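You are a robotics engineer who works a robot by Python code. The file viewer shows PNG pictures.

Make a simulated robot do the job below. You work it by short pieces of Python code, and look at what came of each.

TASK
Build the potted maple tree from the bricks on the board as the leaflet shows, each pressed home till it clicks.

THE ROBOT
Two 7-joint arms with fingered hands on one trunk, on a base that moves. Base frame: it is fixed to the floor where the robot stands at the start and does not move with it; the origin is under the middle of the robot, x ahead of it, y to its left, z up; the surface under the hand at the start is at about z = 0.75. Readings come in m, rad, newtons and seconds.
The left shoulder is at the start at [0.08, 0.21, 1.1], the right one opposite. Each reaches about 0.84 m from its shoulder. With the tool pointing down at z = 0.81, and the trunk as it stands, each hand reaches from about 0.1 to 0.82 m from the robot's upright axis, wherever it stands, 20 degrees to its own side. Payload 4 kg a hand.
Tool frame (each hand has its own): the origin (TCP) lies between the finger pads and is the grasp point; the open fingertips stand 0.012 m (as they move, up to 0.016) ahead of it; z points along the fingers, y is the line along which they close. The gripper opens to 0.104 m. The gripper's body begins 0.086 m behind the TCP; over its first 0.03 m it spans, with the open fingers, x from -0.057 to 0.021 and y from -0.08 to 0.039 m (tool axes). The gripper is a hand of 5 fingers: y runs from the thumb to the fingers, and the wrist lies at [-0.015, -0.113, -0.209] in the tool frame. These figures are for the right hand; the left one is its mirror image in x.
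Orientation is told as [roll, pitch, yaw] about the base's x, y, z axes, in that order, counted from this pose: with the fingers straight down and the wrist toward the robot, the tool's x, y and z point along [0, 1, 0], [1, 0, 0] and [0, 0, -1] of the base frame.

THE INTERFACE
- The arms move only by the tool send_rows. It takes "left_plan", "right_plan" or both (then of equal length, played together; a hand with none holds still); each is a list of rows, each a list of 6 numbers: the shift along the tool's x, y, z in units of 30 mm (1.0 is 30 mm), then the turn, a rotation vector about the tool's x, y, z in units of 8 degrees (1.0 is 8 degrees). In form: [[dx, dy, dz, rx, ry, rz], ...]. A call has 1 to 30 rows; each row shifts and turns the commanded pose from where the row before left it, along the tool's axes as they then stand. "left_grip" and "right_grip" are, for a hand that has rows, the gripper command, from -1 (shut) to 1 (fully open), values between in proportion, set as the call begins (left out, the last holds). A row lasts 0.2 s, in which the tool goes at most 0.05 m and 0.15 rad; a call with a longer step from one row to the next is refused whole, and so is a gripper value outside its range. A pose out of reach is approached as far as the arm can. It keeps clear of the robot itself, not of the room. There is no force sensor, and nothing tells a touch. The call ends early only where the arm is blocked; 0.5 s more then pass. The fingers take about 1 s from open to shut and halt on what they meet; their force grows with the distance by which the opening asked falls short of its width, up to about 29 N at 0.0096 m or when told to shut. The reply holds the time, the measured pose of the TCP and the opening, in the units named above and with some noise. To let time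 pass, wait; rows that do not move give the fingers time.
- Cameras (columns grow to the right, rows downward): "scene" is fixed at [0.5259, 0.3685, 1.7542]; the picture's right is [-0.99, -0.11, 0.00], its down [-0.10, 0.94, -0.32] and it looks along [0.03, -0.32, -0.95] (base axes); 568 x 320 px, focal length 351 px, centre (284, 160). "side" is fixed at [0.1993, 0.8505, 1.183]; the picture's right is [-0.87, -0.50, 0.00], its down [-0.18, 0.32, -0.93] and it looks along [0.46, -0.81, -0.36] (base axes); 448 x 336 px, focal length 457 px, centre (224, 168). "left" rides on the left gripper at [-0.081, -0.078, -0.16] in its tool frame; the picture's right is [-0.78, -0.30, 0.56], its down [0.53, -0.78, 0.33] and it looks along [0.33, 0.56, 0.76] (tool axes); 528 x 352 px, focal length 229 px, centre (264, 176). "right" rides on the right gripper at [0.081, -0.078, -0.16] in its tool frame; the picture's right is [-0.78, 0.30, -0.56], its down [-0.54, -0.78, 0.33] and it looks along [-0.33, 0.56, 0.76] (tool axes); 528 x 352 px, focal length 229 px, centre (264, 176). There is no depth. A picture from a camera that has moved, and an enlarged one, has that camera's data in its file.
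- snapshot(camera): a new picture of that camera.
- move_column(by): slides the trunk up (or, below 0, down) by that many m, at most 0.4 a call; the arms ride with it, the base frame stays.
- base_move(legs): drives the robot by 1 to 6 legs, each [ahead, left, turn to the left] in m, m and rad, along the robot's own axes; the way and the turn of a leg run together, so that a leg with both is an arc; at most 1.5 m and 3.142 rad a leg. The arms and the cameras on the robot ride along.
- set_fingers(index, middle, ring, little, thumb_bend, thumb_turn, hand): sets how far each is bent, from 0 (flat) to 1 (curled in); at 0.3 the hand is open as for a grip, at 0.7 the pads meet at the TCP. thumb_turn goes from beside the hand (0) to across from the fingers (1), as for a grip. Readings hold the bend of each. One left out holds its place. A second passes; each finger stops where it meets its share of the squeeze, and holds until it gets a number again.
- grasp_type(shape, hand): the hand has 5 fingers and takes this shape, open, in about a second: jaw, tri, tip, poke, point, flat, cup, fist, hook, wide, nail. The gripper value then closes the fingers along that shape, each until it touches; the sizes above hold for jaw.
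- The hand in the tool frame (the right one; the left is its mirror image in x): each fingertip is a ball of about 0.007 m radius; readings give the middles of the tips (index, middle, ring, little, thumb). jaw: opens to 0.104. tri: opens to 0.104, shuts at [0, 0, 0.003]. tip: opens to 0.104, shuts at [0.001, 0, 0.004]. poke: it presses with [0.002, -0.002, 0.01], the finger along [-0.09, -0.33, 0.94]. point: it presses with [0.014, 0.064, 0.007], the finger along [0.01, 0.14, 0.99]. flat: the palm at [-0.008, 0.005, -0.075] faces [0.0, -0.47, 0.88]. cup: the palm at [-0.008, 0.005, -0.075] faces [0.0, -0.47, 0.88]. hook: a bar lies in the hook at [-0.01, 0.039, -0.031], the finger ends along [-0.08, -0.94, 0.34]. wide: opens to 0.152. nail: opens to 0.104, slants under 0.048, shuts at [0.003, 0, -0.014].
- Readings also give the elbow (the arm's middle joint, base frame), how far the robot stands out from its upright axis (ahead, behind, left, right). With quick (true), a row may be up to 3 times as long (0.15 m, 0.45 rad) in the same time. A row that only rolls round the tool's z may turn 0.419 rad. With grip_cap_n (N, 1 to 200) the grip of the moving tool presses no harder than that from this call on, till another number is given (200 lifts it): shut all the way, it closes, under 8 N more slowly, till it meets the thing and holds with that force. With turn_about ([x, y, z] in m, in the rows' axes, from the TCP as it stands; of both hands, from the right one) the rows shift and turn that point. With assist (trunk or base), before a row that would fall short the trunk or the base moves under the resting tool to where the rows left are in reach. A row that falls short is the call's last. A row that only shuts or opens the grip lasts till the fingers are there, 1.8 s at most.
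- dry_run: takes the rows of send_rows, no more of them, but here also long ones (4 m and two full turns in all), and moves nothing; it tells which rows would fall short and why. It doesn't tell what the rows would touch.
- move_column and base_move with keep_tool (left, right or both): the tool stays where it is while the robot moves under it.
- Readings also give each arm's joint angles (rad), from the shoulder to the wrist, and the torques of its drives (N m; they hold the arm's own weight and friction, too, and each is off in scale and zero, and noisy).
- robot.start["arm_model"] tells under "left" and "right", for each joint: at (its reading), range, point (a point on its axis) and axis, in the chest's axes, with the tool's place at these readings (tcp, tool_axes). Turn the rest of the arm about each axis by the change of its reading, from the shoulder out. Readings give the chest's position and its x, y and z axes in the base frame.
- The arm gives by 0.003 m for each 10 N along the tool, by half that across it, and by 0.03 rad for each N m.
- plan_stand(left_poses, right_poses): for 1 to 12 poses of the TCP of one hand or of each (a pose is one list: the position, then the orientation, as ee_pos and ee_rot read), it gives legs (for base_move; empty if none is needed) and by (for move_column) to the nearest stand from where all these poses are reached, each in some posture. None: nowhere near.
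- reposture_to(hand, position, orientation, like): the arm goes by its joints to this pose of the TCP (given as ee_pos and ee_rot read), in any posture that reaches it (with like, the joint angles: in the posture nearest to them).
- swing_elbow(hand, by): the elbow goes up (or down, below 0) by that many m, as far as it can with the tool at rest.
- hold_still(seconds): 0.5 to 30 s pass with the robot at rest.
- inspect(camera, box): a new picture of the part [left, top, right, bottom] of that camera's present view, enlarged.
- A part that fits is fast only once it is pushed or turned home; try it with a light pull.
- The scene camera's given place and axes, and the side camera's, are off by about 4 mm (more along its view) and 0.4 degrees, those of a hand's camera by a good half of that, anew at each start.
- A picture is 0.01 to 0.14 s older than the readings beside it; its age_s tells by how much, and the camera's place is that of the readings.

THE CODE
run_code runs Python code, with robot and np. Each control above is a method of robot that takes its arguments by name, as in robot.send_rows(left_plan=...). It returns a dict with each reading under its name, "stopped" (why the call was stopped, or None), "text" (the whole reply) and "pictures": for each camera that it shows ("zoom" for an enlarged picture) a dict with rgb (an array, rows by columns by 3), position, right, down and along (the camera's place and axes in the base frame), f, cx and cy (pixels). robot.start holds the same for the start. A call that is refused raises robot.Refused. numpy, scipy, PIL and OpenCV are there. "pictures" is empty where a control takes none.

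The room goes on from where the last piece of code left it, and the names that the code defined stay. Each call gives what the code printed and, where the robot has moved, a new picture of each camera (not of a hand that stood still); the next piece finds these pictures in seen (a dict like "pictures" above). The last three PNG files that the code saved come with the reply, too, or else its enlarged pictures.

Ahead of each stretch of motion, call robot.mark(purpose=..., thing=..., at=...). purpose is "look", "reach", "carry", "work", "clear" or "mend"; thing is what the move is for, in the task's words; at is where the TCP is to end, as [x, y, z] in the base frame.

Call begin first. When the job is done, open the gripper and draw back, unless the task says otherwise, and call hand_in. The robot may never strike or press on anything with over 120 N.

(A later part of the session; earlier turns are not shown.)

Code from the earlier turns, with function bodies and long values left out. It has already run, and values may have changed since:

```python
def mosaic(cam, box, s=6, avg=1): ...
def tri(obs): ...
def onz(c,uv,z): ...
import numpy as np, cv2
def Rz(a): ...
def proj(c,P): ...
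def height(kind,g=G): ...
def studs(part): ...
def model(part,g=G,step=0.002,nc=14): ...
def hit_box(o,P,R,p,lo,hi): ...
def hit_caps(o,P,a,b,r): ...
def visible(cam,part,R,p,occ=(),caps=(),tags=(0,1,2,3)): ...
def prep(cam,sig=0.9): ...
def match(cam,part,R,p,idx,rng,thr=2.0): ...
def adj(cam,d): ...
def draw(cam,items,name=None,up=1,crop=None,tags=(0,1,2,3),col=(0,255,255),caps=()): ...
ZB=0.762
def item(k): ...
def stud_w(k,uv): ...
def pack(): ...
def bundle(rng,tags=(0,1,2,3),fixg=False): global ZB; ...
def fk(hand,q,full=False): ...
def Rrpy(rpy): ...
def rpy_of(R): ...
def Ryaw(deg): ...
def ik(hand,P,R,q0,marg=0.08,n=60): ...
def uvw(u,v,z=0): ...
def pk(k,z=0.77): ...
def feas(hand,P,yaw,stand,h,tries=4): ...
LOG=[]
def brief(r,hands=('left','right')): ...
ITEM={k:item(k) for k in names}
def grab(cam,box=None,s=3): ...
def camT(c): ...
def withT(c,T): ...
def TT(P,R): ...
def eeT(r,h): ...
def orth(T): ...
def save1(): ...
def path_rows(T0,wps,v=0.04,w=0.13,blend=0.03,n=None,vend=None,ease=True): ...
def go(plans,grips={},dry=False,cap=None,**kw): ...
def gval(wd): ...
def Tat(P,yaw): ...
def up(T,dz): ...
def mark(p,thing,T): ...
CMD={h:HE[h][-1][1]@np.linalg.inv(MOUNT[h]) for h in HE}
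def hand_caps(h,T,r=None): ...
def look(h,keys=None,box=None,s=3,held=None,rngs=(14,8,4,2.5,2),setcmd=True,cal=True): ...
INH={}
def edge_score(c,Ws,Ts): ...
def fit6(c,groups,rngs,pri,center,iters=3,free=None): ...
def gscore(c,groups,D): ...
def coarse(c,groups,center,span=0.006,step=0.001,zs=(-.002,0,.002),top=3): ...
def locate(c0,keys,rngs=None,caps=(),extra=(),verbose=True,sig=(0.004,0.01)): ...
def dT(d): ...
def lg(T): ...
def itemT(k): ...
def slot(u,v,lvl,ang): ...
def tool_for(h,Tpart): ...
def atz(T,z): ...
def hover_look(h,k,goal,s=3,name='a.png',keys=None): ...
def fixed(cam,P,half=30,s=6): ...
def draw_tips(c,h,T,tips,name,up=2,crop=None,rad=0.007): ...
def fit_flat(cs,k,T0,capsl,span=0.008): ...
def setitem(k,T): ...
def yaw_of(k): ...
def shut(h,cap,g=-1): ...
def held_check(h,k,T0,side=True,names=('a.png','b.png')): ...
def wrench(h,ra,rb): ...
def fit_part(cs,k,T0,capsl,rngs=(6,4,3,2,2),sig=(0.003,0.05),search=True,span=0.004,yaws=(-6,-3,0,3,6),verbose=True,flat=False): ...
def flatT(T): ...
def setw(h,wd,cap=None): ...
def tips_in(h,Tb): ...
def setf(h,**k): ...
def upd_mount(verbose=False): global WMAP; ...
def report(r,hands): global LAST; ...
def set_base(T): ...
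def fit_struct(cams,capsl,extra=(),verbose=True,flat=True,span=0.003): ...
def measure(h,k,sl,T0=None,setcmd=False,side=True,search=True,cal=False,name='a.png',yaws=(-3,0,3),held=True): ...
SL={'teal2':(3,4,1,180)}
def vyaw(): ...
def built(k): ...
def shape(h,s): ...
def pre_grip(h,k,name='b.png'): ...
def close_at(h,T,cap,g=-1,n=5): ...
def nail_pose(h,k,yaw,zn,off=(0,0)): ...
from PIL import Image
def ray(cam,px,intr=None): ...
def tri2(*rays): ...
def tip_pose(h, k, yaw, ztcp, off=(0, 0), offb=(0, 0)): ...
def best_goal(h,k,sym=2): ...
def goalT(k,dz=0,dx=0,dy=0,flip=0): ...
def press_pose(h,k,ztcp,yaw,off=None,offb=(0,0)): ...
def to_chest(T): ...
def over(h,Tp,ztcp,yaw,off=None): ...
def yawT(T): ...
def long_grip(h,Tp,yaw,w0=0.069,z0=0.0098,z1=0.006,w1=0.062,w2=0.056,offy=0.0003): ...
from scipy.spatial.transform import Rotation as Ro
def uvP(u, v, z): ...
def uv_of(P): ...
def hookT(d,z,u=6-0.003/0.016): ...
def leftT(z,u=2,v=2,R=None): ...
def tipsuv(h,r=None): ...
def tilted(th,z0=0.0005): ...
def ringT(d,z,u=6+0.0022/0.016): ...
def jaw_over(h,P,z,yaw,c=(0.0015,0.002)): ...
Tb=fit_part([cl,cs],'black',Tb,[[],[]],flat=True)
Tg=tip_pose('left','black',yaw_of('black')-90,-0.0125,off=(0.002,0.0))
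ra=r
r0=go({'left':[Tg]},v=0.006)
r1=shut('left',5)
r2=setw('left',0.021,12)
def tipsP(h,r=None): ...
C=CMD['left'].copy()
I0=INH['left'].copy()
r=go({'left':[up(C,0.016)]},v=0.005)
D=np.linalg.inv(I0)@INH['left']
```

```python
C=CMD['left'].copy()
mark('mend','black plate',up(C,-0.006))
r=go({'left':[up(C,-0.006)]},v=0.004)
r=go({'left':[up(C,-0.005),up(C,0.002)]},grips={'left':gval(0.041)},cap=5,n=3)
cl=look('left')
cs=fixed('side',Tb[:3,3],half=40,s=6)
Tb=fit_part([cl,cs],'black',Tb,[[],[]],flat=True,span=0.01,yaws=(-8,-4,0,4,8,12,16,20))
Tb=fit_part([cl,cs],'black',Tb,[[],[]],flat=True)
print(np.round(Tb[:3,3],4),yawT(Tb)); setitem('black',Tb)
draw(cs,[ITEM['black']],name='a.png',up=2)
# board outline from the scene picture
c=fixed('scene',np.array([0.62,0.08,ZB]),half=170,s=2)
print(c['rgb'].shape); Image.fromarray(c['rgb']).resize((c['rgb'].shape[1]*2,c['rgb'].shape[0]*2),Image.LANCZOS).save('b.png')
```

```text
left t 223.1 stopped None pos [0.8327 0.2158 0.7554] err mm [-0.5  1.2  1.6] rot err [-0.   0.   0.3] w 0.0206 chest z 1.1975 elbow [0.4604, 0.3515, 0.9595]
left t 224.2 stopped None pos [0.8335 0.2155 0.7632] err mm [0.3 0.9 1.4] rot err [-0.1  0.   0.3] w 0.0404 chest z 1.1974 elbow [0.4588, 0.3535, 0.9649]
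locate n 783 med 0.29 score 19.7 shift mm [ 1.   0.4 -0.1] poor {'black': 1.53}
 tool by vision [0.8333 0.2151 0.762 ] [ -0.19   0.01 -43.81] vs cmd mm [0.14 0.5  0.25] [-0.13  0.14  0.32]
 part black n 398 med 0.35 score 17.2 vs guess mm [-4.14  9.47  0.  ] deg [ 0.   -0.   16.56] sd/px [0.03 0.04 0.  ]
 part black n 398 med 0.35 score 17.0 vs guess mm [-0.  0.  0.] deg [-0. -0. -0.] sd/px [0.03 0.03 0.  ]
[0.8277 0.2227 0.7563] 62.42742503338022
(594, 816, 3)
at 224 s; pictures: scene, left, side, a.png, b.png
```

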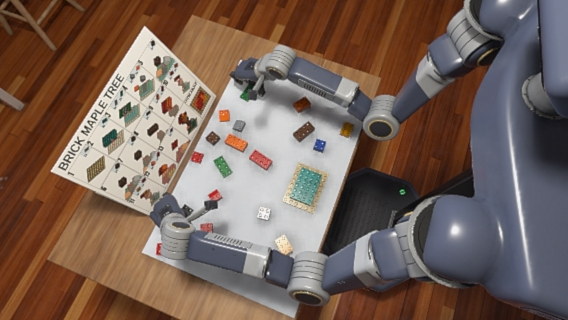

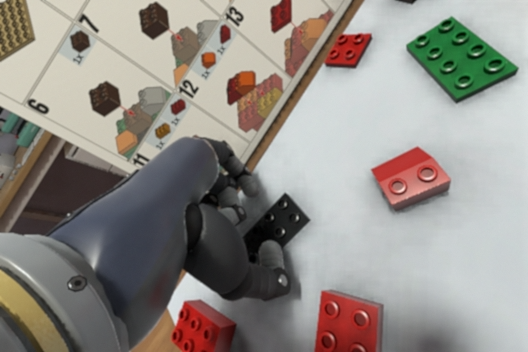

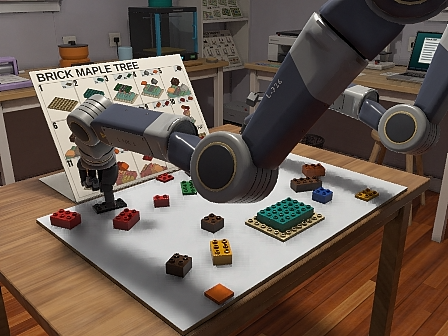

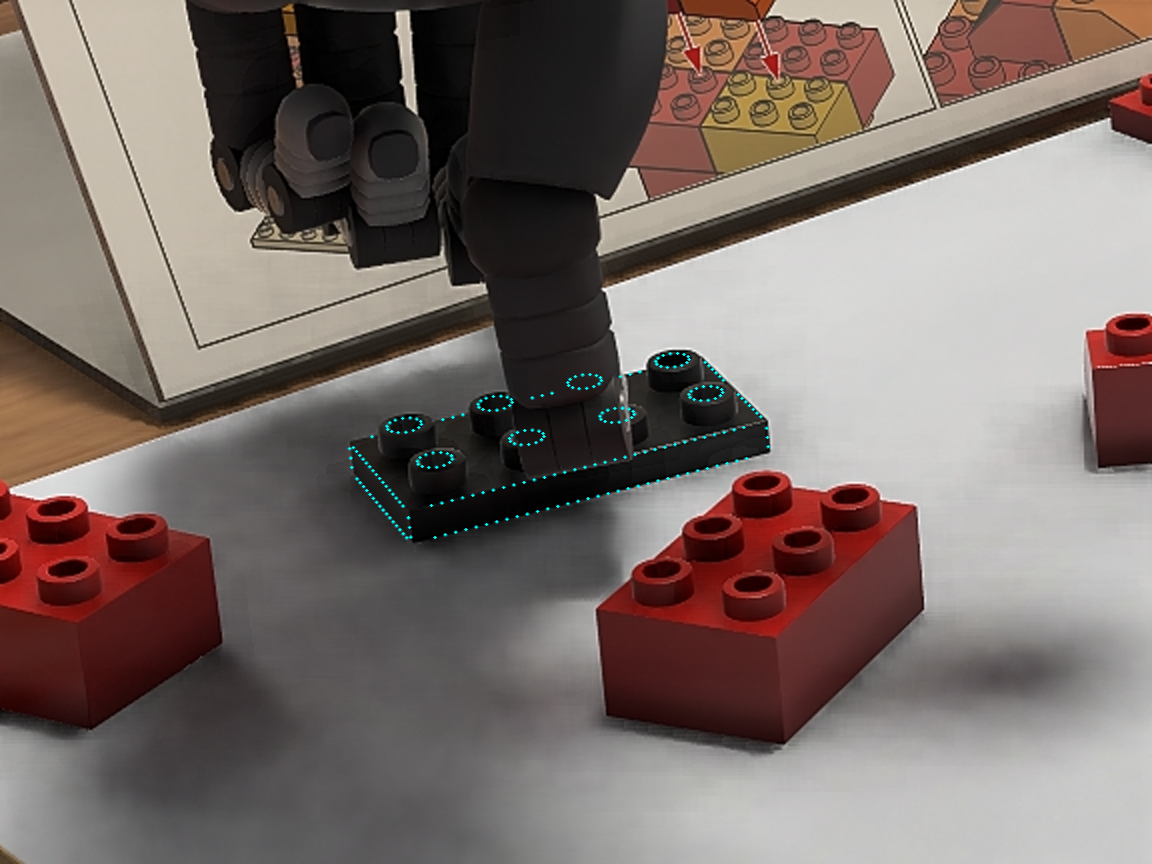

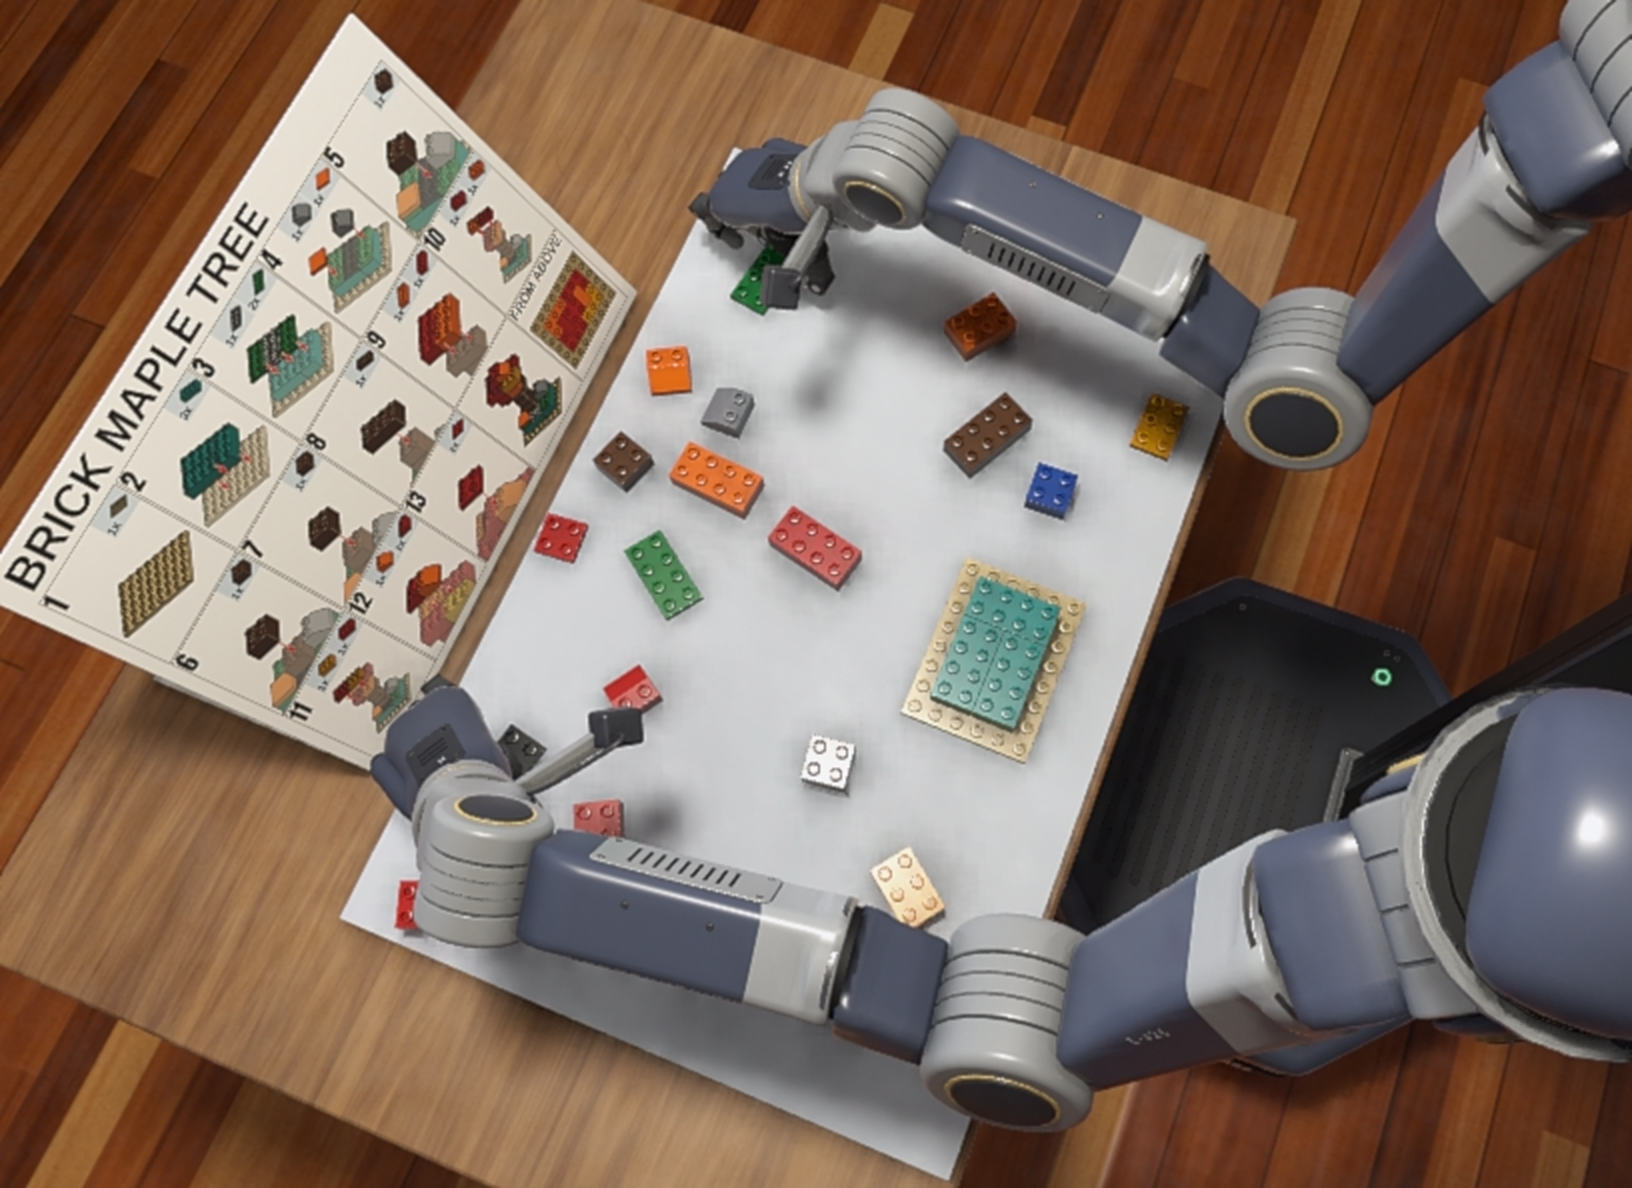

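```python
def tiltx(T,deg,about=(0,0,-0.008)):
    A=np.eye(4); A[:3,3]=about
    Rr=np.eye(4); Rr[:3,:3]=Ro.from_rotvec([np.radians(deg),0,0]).as_matrix()
    return T@A@Rr@np.linalg.inv(A)
Tg=tiltx(tip_pose('left','black',yaw_of('black')-90,-0.0165,off=(0.004,0.0)),-1.5)
print('thumb/index z',[(Tg@np.r_[0,y,-0.0145,1])[2]-ZB for y in (-0.025,0.025)])
mark('mend','black plate',Tg)
r=go({'left':[up(Tg,0.026),up(Tg,0.019)]},grips={'left':gval(0.037)},cap=5,v=0.009,w=0.08)
cl=look('left'); ra=r
Tb=fit_part([cl],'black',Tb,[[]],flat=True,search=False)
r0=go({'left':[Tg]},v=0.006)
print(r0['left_gripper_width'],r0['left_fingertips'][0],r0['left_fingertips'][4],wrench('left',ra,r0))
held_check('left','black',Tb); tipsP('left',r0)
```

```text
thumb/index z [np.float64(-0.0026566472572878697), np.float64(-0.0013477998418941484)]
left t 225.6 stopped None pos [0.8291 0.2264 0.7602] err mm [-0.6  0.3  1.4] rot err [ 0.3  0.  -0.3] w 0.0377 chest z 1.1974 elbow [0.4318, 0.3469, 0.9396]
locate n 685 med 0.31 score 22.3 shift mm [ 1.7 -0.5  0.7] poor {}
 tool by vision [0.8295 0.2259 0.7584] [ -0.01  -1.23 -27.91] vs cmd mm [-0.16 -0.24 -0.37] [ 0.12  0.24 -0.34]
 part black n 218 med 0.22 score 20.2 vs guess mm [-0.01  0.02 -0.  ] deg [0.   0.   0.01] sd/px [0.03 0.03 0.  ]
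left t 226.8 stopped None pos [0.8301 0.2267 0.7463] err mm [0.4 0.6 6.5] rot err [ 0.3 -0.5  0.1] w 0.0388 chest z 1.1985 elbow [0.4297, 0.3473, 0.9413]
0.0388 [-0.0025, 0.0265, -0.0137] [-0.0009, -0.0279, -0.0157] (array([ -0.358 ,  -6.1359, -16.9442]), array([ 0.21,  1.26,  0.43, -1.25,  0.2 , -0.04,  0.07]))
locate n 493 med 0.32 score 22.1 shift mm [ 1.4 -0.5 -0.3] poor {}
 tool by vision [0.8302 0.2273 0.7469] [  0.26  -1.69 -27.49] vs cmd mm [0.5  1.15 7.1 ] [ 0.14 -0.29  0.09]
 part black n 257 med 0.32 score 20.7 vs guess mm [-0.23  0.07  0.22] deg [ 0.16 -0.24  0.37] sd/px [0.06 0.04 0.06]
 in hand mm [-5.24 -0.1  -9.65]  part z-ZB 0.22 tilt [-0.24 -0.16]
tips in part [[2.6, -26.5, 4.8], [4.5, 27.9, 5.3]] w 0.0388
at 227 s; pictures: scene, left, side, a.png, b.png
```

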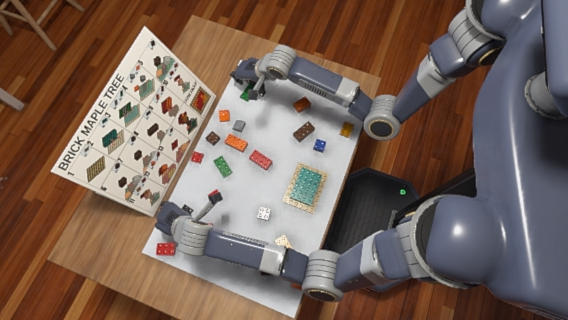

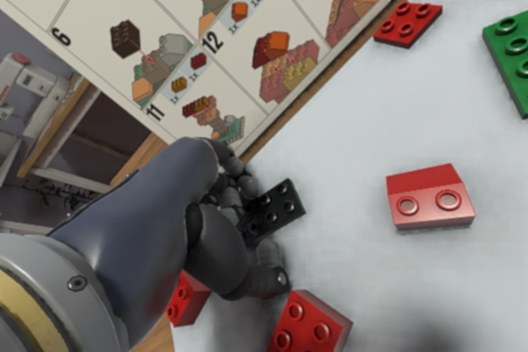

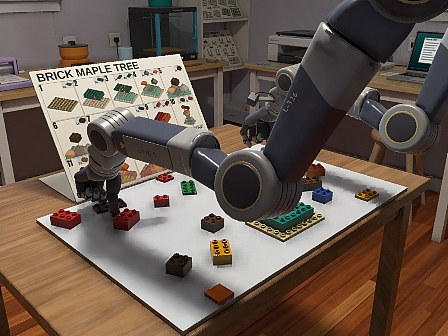

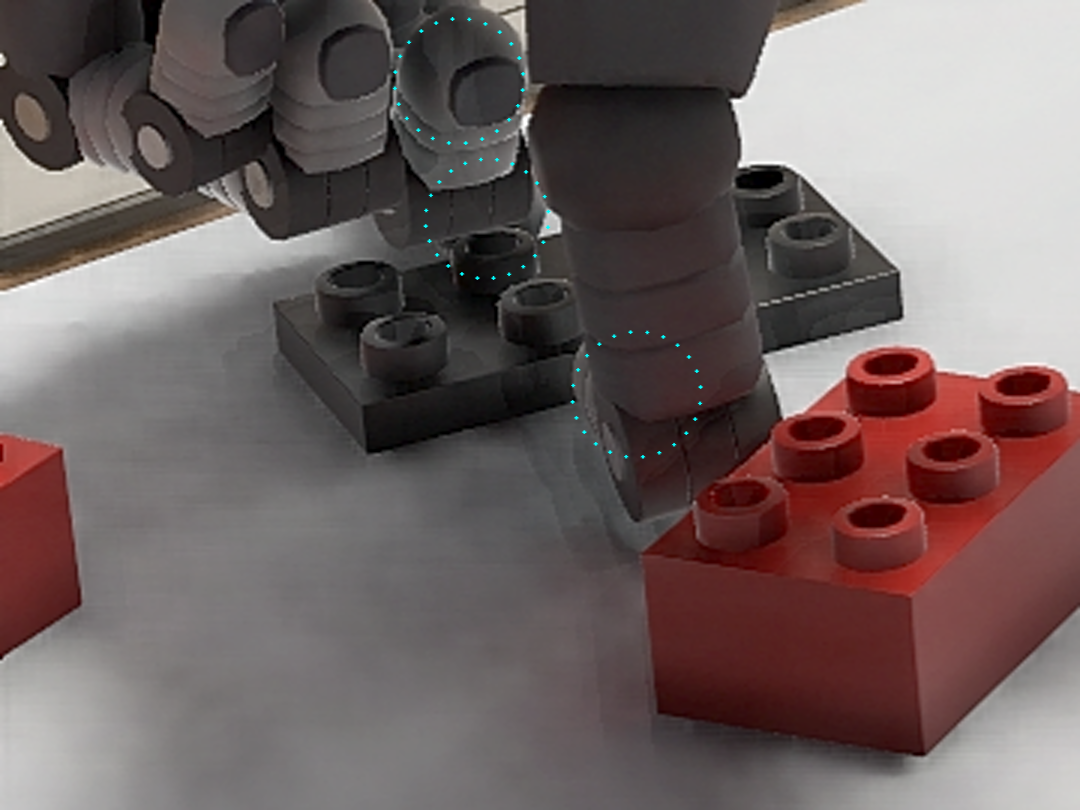

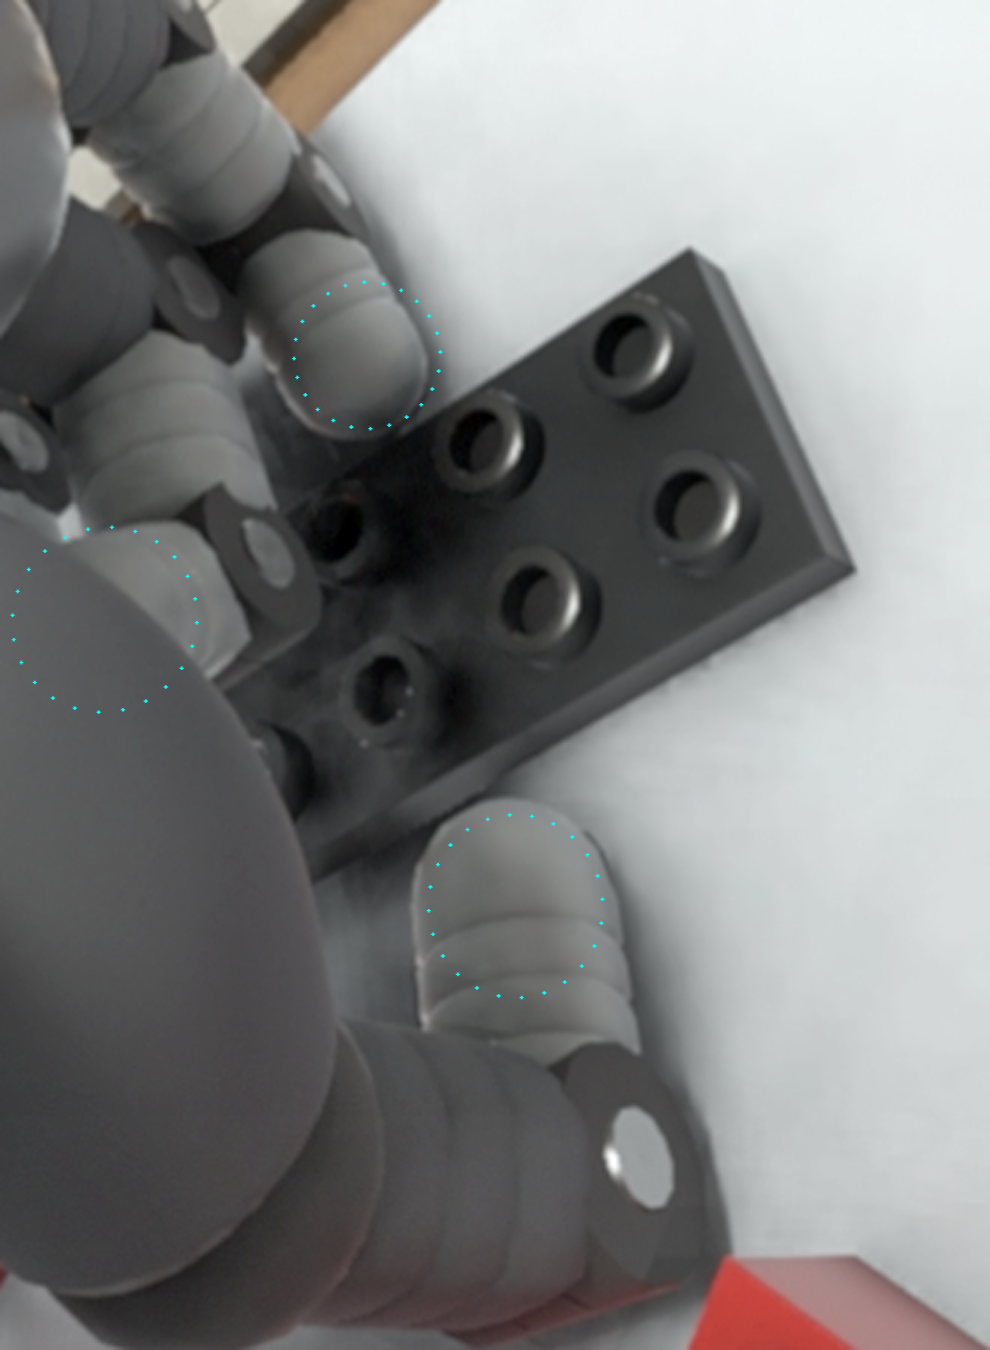

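```python
Tg=tip_pose('left','black',yaw_of('black')-90,-0.0108,off=(0.0025,0.0))
r=go({'left':[Tg]},v=0.004)
r1=setw('left',0.0288,8)
held_check('left','black',Tb); tipsP('left',r1)
I0=INH['left'].copy()
mark('carry','black plate',up(Tg,0.012))
r=go({'left':[up(Tg,0.012)]},v=0.005)
held_check('left','black',CMD['left']@INH['left']); tipsP('left',r)
D=np.linalg.inv(I0)@INH['left']; print(np.round(D[:3,3]*1e3,1),np.round(np.degrees(Ro.from_matrix(D[:3,:3]).as_rotvec()),1))
```

```text
left t 227.9 stopped None pos [0.8309 0.226  0.7478] err mm [2.1 1.1 2.3] rot err [ 0.2 -0.6  0.6] w 0.0345 chest z 1.1994 elbow [0.4319, 0.3459, 0.944]
left t 228.8 stopped None pos [0.8292 0.2238 0.7477] err mm [ 0.4 -1.1  2.2] rot err [ 0.1 -0.6  0.4] w 0.028 chest z 1.1989 elbow [0.4315, 0.3448, 0.9403]
[[-0.0025, 0.0217, -0.0148], [0.0089, -0.0043, -0.0566], [-0.0033, -0.0197, -0.0157]] [0.71, 1.0, 1.0, 1.0, 0.5, 1.0] [0.84, 9.76, 0.16, 5.85, -0.27, 0.31, 0.01]
locate n 504 med 0.32 score 22.0 shift mm [ 0.4 -1.1  0.1] poor {}
 tool by vision [0.8289 0.224  0.7467] [  0.12  -0.29 -27.32] vs cmd mm [ 0.1  -0.87  1.22] [-0.03 -0.31  0.26]
 part black n 236 med 0.3 score 20.5 vs guess mm [-0.41  0.54  0.24] deg [ 0.16 -0.2   0.18] sd/px [0.07 0.05 0.07]
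 in hand mm [-1.45 -1.07 -9.83]  part z-ZB 0.24 tilt [-0.2  -0.16]
tips in part [[-1.0, -22.8, 5.0], [-1.9, 18.6, 5.8]] w 0.028
left t 230.0 stopped None pos [0.8279 0.2259 0.7587] err mm [-0.9  1.   1.2] rot err [ 0.1 -0.5  0.4] w 0.0272 chest z 1.1982 elbow [0.4328, 0.3497, 0.9431]
locate n 535 med 0.35 score 22.2 shift mm [ 1.5 -0.1  0.4] poor {}
 tool by vision [0.828  0.225  0.7569] [  0.14  -0.2  -27.26] vs cmd mm [-0.84  0.11 -0.57] [ 0.03 -0.24  0.31]
 part black n 253 med 0.29 score 20.0 vs guess mm [-1.17 -0.09 -4.65] deg [-0.27 -0.89  1.02] sd/px [0.06 0.05 0.06]
 in hand mm [-1.75 -1.26 -5.76]  part z-ZB 6.38 tilt [-0.77  0.08]
tips in part [[0.1, -21.4, 7.3], [-0.7, 20.0, 9.1]] w 0.0272
[-0.3  0.2 -4.1] [-0.7 -0.   0.7]
at 230 s; pictures: scene, left, side, a.png, b.png
```

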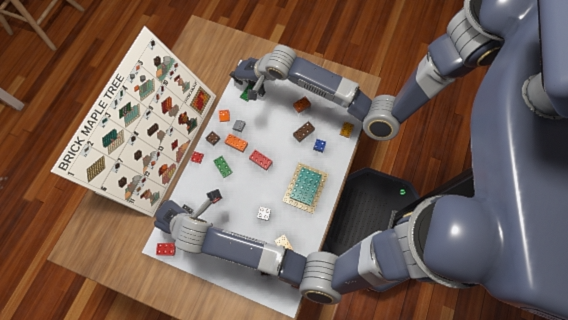

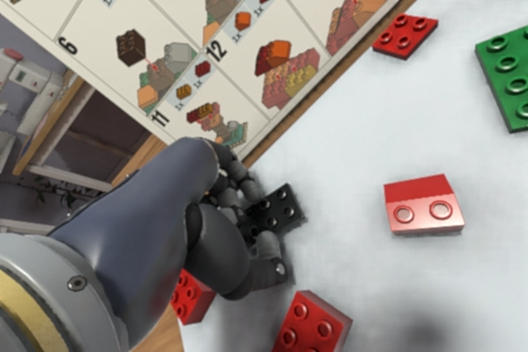

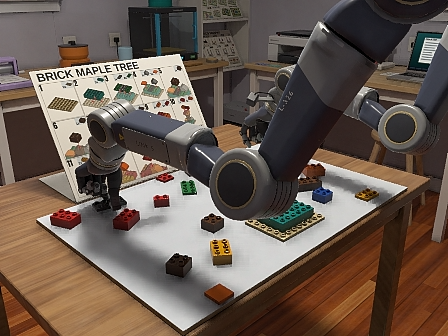

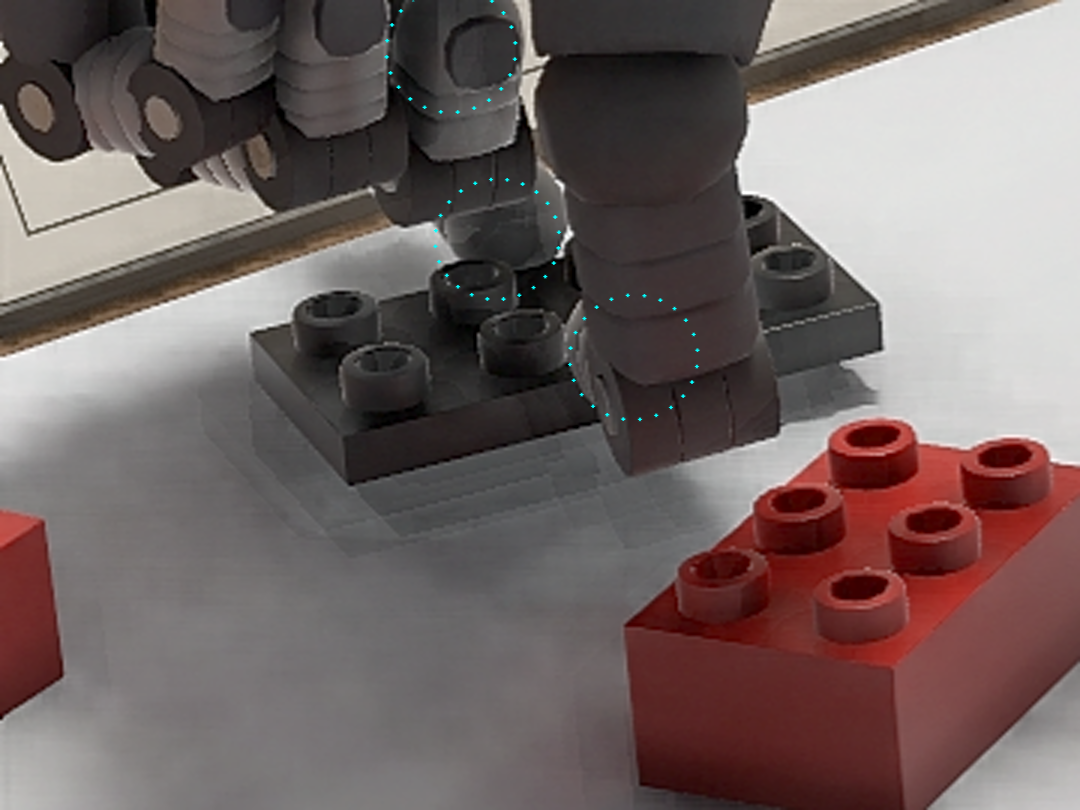

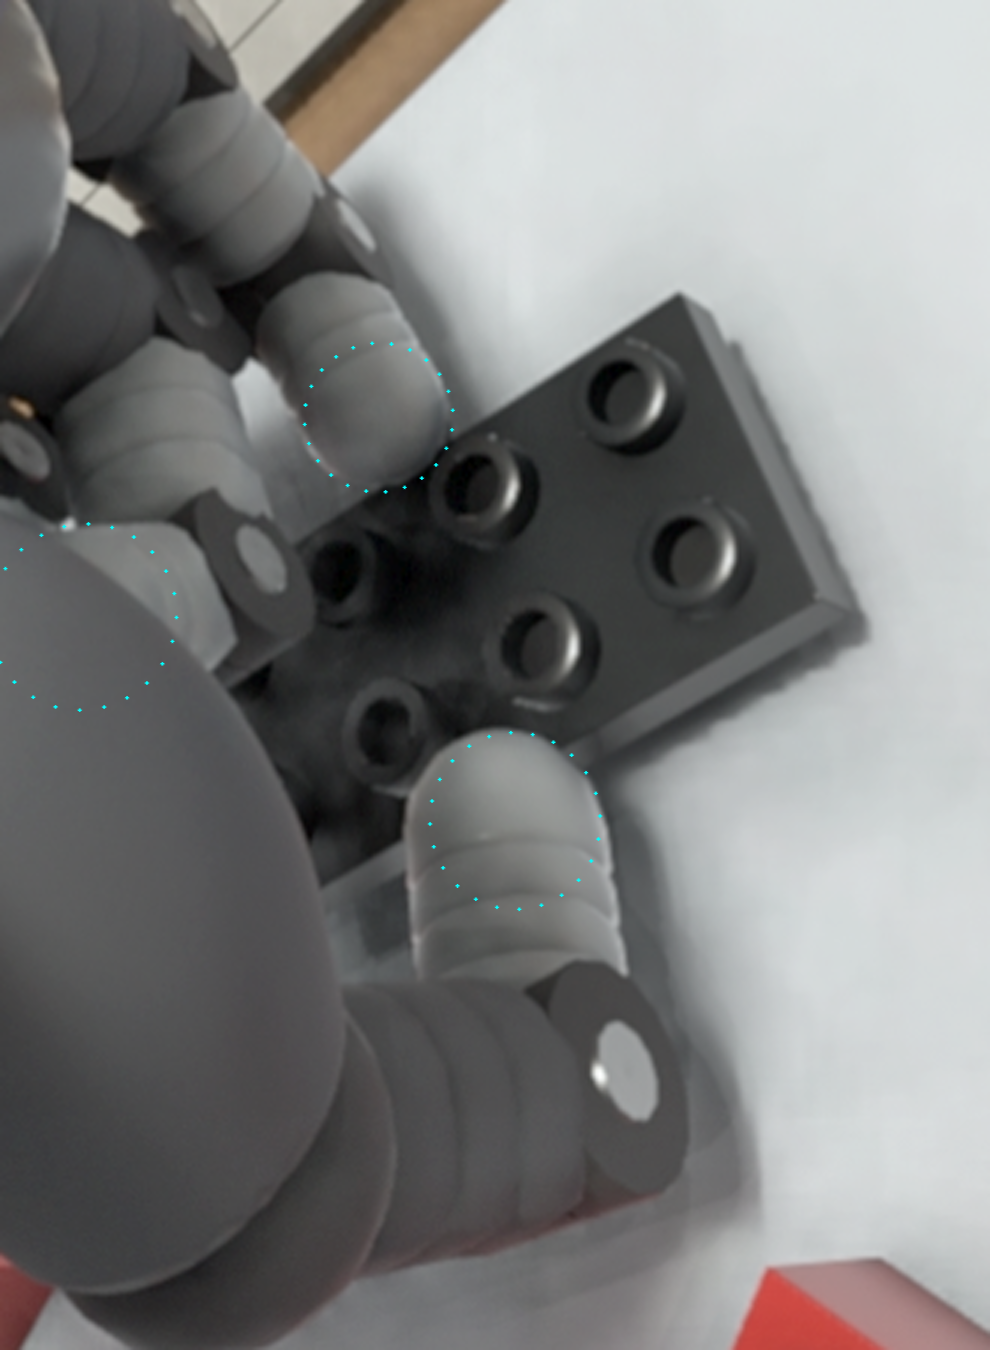

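```python
import inspect as _i
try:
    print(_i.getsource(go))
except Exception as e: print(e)
print(CMD['left'])
print(INH['left'])
print(ITEM['black'])
c=robot.snapshot(camera='left')
print({k:v for k,v in c.items() if k not in('pictures','text')})
Image.fromarray(c['pictures']['left']['rgb']).resize((1056,704)).save('a.png')
c=robot.snapshot(camera='scene')
Image.fromarray(c['pictures']['scene']['rgb']).resize((1136,640)).save('b.png')
c=robot.snapshot(camera='side')
Image.fromarray(c['pictures']['side']['rgb']).resize((896,672)).save('c.png')
```

```text
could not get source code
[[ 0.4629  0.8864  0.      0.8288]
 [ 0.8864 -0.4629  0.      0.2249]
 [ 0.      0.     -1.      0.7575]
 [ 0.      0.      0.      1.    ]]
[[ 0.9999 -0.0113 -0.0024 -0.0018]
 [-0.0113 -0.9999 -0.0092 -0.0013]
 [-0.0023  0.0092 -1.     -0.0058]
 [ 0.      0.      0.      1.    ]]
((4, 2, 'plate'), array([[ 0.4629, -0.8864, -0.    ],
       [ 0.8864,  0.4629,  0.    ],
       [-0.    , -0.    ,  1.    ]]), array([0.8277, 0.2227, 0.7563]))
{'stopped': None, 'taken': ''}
at 230 s; pictures: a.png, b.png, c.png
```

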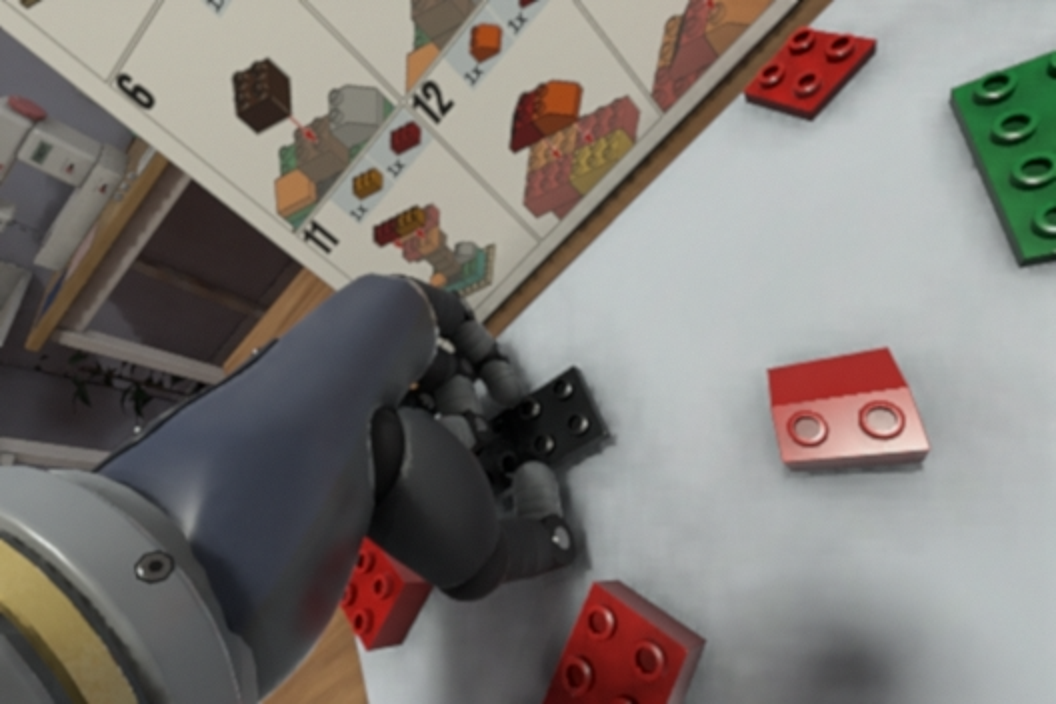

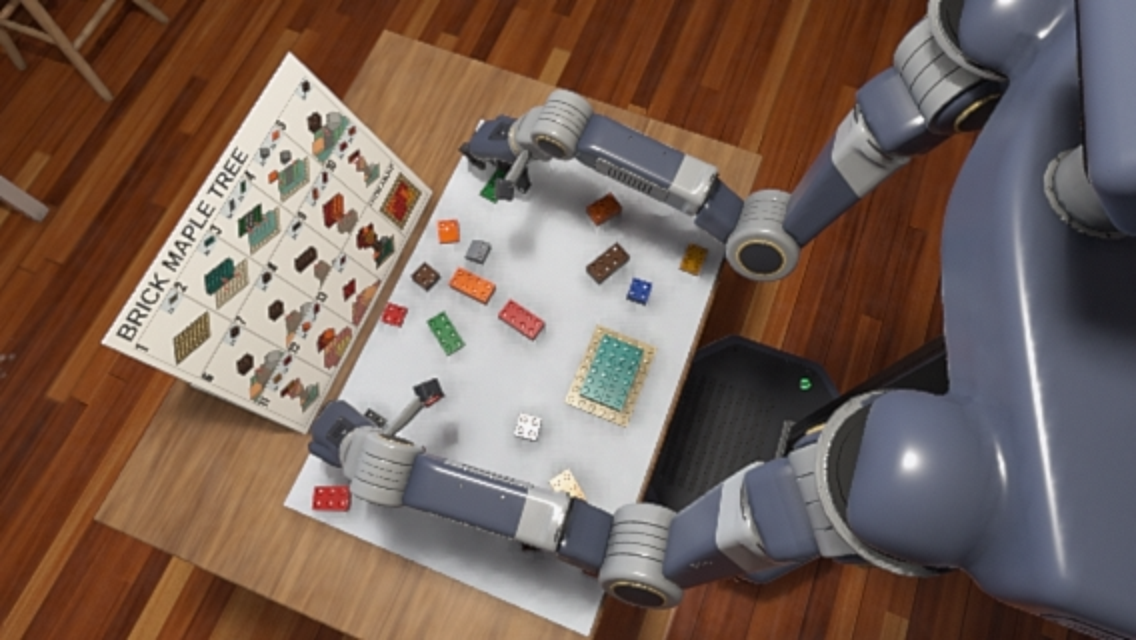

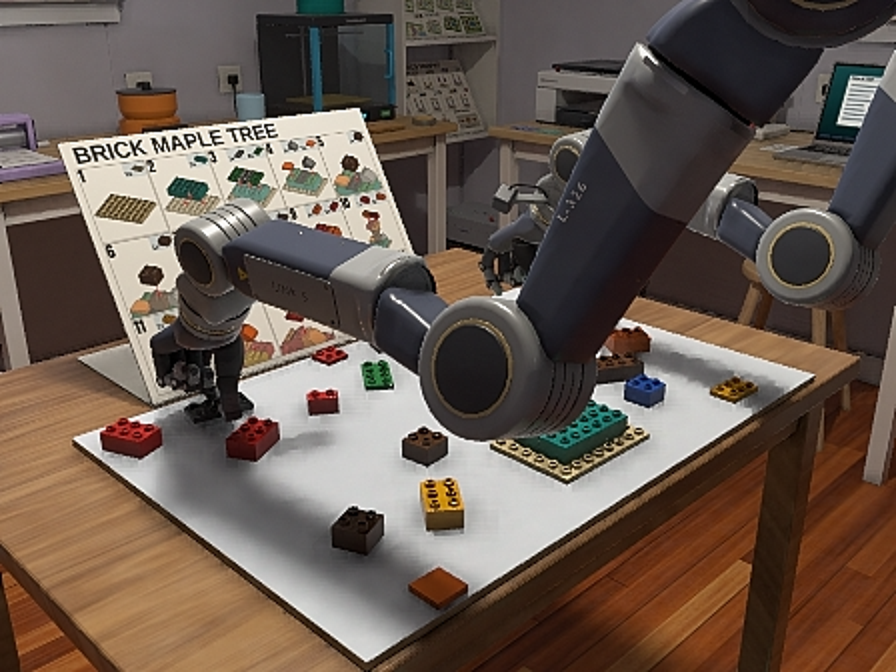

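```python
Tb0=CMD['left']@INH['left']
print(Tb0[:3,3], Tb0[2,3]-ZB)
r=robot.hold_still(seconds=2)
print(r['text'][:1500])
T=held_check('left','black',Tb0)
print(T)
```

```text
[0.8269 0.2239 0.7632] 0.006957525715924673
clock: 232.0
left_ee_pos: [0.8252, 0.2269, 0.7621]
left_ee_rot: [0.006, -0.007, -0.475]
left_gripper_width: 0.0272
left_shape: nail
left_bend: [0.71, 0.94, 0.96, 0.97, 0.5, 1.0]
left_fingertips: [[-0.0014, 0.0201, -0.0133], [0.0089, -0.0034, -0.0473], [0.0249, -0.0072, -0.0578], [0.0356, -0.0077, -0.064], [-0.0027, -0.0213, -0.0147]]
left_joint angles: [0.597, 0.607, -0.602, 1.087, 0.539, -0.979, -0.361]
left_joint torques: [0.51, 11.7, 0.49, 8.79, 0.17, 0.86, 0.07]
left_elbow: [0.4328, 0.3497, 0.9431]
right_ee_pos: [0.6925, -0.1942, 0.7751]
right_ee_rot: [0.0, 0.003, -0.439]
right_gripper_width: 0.0433
right_shape: nail
right_bend: [0.63, 0.93, 0.95, 0.96, 0.41, 1.0]
right_fingertips: [[0.0005, 0.0288, -0.0138], [-0.0095, -0.004, -0.0471], [-0.0247, -0.0071, -0.0554], [-0.0353, -0.0082, -0.0624], [0.0006, -0.0288, -0.0147]]
right_joint angles: [-0.627, 0.503, 0.721, 1.316, -0.41, -1.061, 0.138]
right_joint torques: [-0.14, 13.11, -1.51, 5.03, 0.0, 0.69, -0.08]
right_elbow: [0.302, -0.0611, 0.9293]
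trunk travel left (down, up): [-0.574, 0.266]
robot x, y, heading: [0.1605, 0.1047, -0.246]
stands out: [0.675, 0.27, 0.368, 0.299]
chest position: [0.1627, 0.1021, 1.1982]
chest axes: [[0.9697, -0.2444, -0.0027], [0.2444, 0.9697, -0.0007], [0.0028, 0.0, 1.0]]
locate n 531 med 0.35 score 22.1 shift mm [ 1.4 -0.1  0.4] poor {}
 tool by vision [0.8281 0.225  0.7567] [  0.14  -0.2  -27.27] vs cmd mm [-0.71  0.09 -0.73] [ 0.03 -0.24  0.31]
 part black n 247 med 0.27 score 19.7 vs guess mm [-0.77  0.36 -0.8 ] deg [ 0.12 -0.43 -0.39] sd/px [0.06 0.05 0.06]
 in hand mm [-1.52 -1.43 -5.7 ]  part z-ZB 6.16 tilt [-0.97  0.01]
[[ 0.4589 -0.8883 -0.0168  0.8261]
 [ 0.8884  0.459   0.0001  0.2243]
 [ 0.0076 -0.015   0.9999  0.7624]
 [ 0.      0.      0.      1.    ]]
at 232 s; pictures: scene, side, a.png, b.png
```

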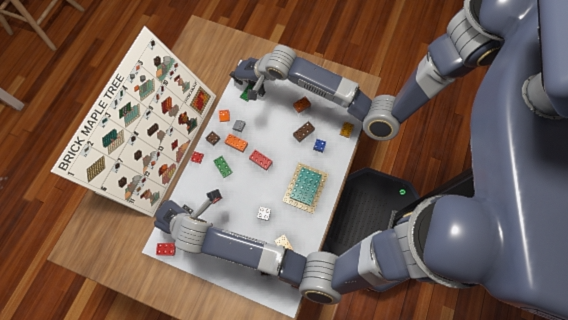

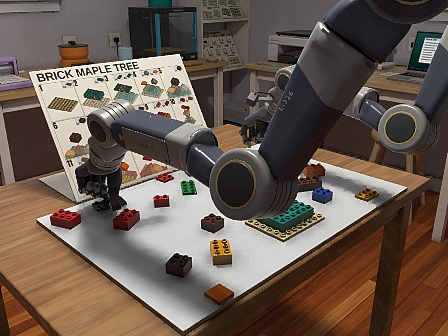

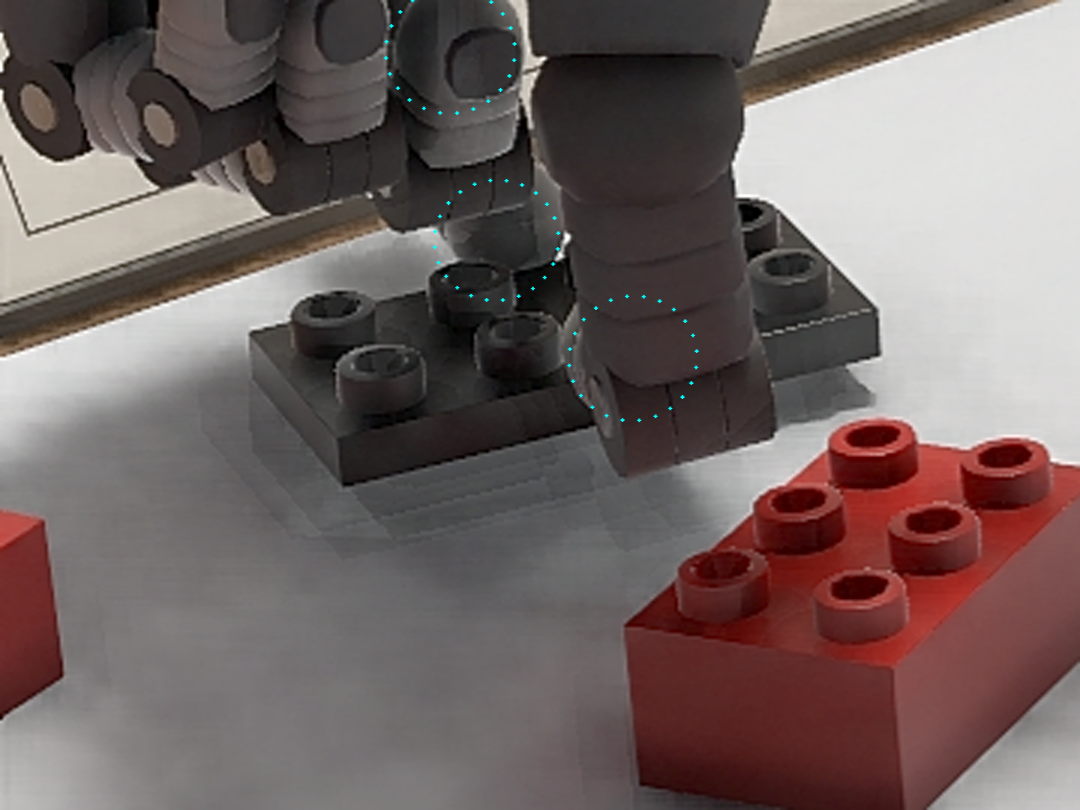

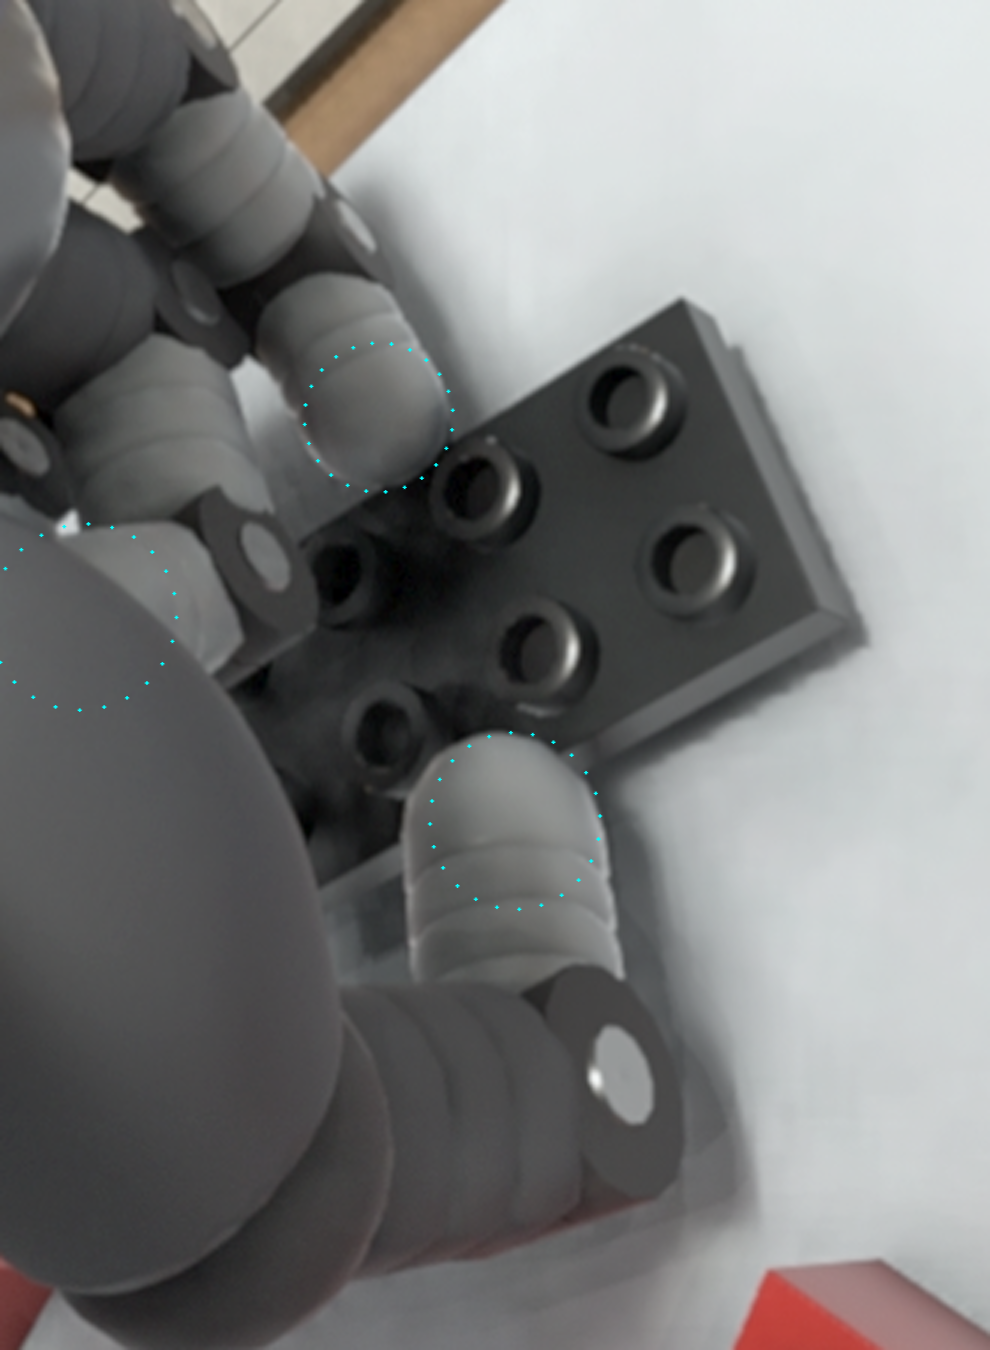

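```python
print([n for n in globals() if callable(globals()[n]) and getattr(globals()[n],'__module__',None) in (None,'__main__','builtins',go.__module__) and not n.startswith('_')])
print(SL['black'])
G=goalT('black',0.027)
print(G, yawT(tool_for('left',G)))
SL_b=list(SL['black']) if isinstance(SL['black'],(list,tuple)) else SL['black']
print(type(SL['black']))
print(yawT(tool_for('left',goalT('black',0.027,flip=1))) )
import dis
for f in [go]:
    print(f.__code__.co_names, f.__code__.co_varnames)
```

```text
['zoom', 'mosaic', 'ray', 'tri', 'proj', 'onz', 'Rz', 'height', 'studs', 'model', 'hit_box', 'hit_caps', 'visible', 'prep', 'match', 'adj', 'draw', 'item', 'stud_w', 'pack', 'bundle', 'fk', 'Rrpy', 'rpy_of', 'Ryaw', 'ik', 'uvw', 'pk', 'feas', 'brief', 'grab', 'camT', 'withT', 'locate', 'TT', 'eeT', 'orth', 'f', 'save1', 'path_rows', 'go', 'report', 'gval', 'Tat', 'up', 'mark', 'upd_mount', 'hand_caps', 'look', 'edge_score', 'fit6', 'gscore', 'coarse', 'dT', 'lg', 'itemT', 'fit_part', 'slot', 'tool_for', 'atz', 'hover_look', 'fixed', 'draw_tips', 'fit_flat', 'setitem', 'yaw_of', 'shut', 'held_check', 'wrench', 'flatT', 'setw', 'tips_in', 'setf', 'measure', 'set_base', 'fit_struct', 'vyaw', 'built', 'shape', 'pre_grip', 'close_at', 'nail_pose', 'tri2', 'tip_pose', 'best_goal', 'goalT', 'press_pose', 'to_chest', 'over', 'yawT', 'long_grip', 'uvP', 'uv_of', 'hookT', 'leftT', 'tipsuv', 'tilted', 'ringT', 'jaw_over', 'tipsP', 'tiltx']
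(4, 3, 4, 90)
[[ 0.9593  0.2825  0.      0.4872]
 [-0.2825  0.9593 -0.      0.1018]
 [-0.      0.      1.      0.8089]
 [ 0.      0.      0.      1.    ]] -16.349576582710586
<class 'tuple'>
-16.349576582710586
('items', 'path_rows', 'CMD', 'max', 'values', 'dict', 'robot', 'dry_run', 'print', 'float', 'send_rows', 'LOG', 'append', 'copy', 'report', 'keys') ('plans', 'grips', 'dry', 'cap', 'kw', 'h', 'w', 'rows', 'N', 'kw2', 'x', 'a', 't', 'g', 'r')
at 232 s; pictures: none, as the robot has not moved
```

```python
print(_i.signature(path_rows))
Tg=tool_for('left',goalT('black',0.022))
print(Tg, np.degrees(rpy_of(Tg[:3,:3])))
T0=CMD['left'].copy()
W1=up(T0,0.04)
mid=Tat([0.70,0.185,0.812],-50)
plan=[W1,mid,up(Tg,0.006),Tg]
go({'left':plan},dry=True,v=0.025,w=0.1)
```

```text
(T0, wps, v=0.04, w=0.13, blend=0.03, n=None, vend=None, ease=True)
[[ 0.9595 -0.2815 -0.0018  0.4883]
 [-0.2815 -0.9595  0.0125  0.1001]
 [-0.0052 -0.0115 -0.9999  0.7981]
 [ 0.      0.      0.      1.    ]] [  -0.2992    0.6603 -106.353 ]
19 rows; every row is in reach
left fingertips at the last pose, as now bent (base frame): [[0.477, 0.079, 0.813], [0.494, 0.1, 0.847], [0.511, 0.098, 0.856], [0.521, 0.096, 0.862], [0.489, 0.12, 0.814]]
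at 232 s; pictures: scene, side
```

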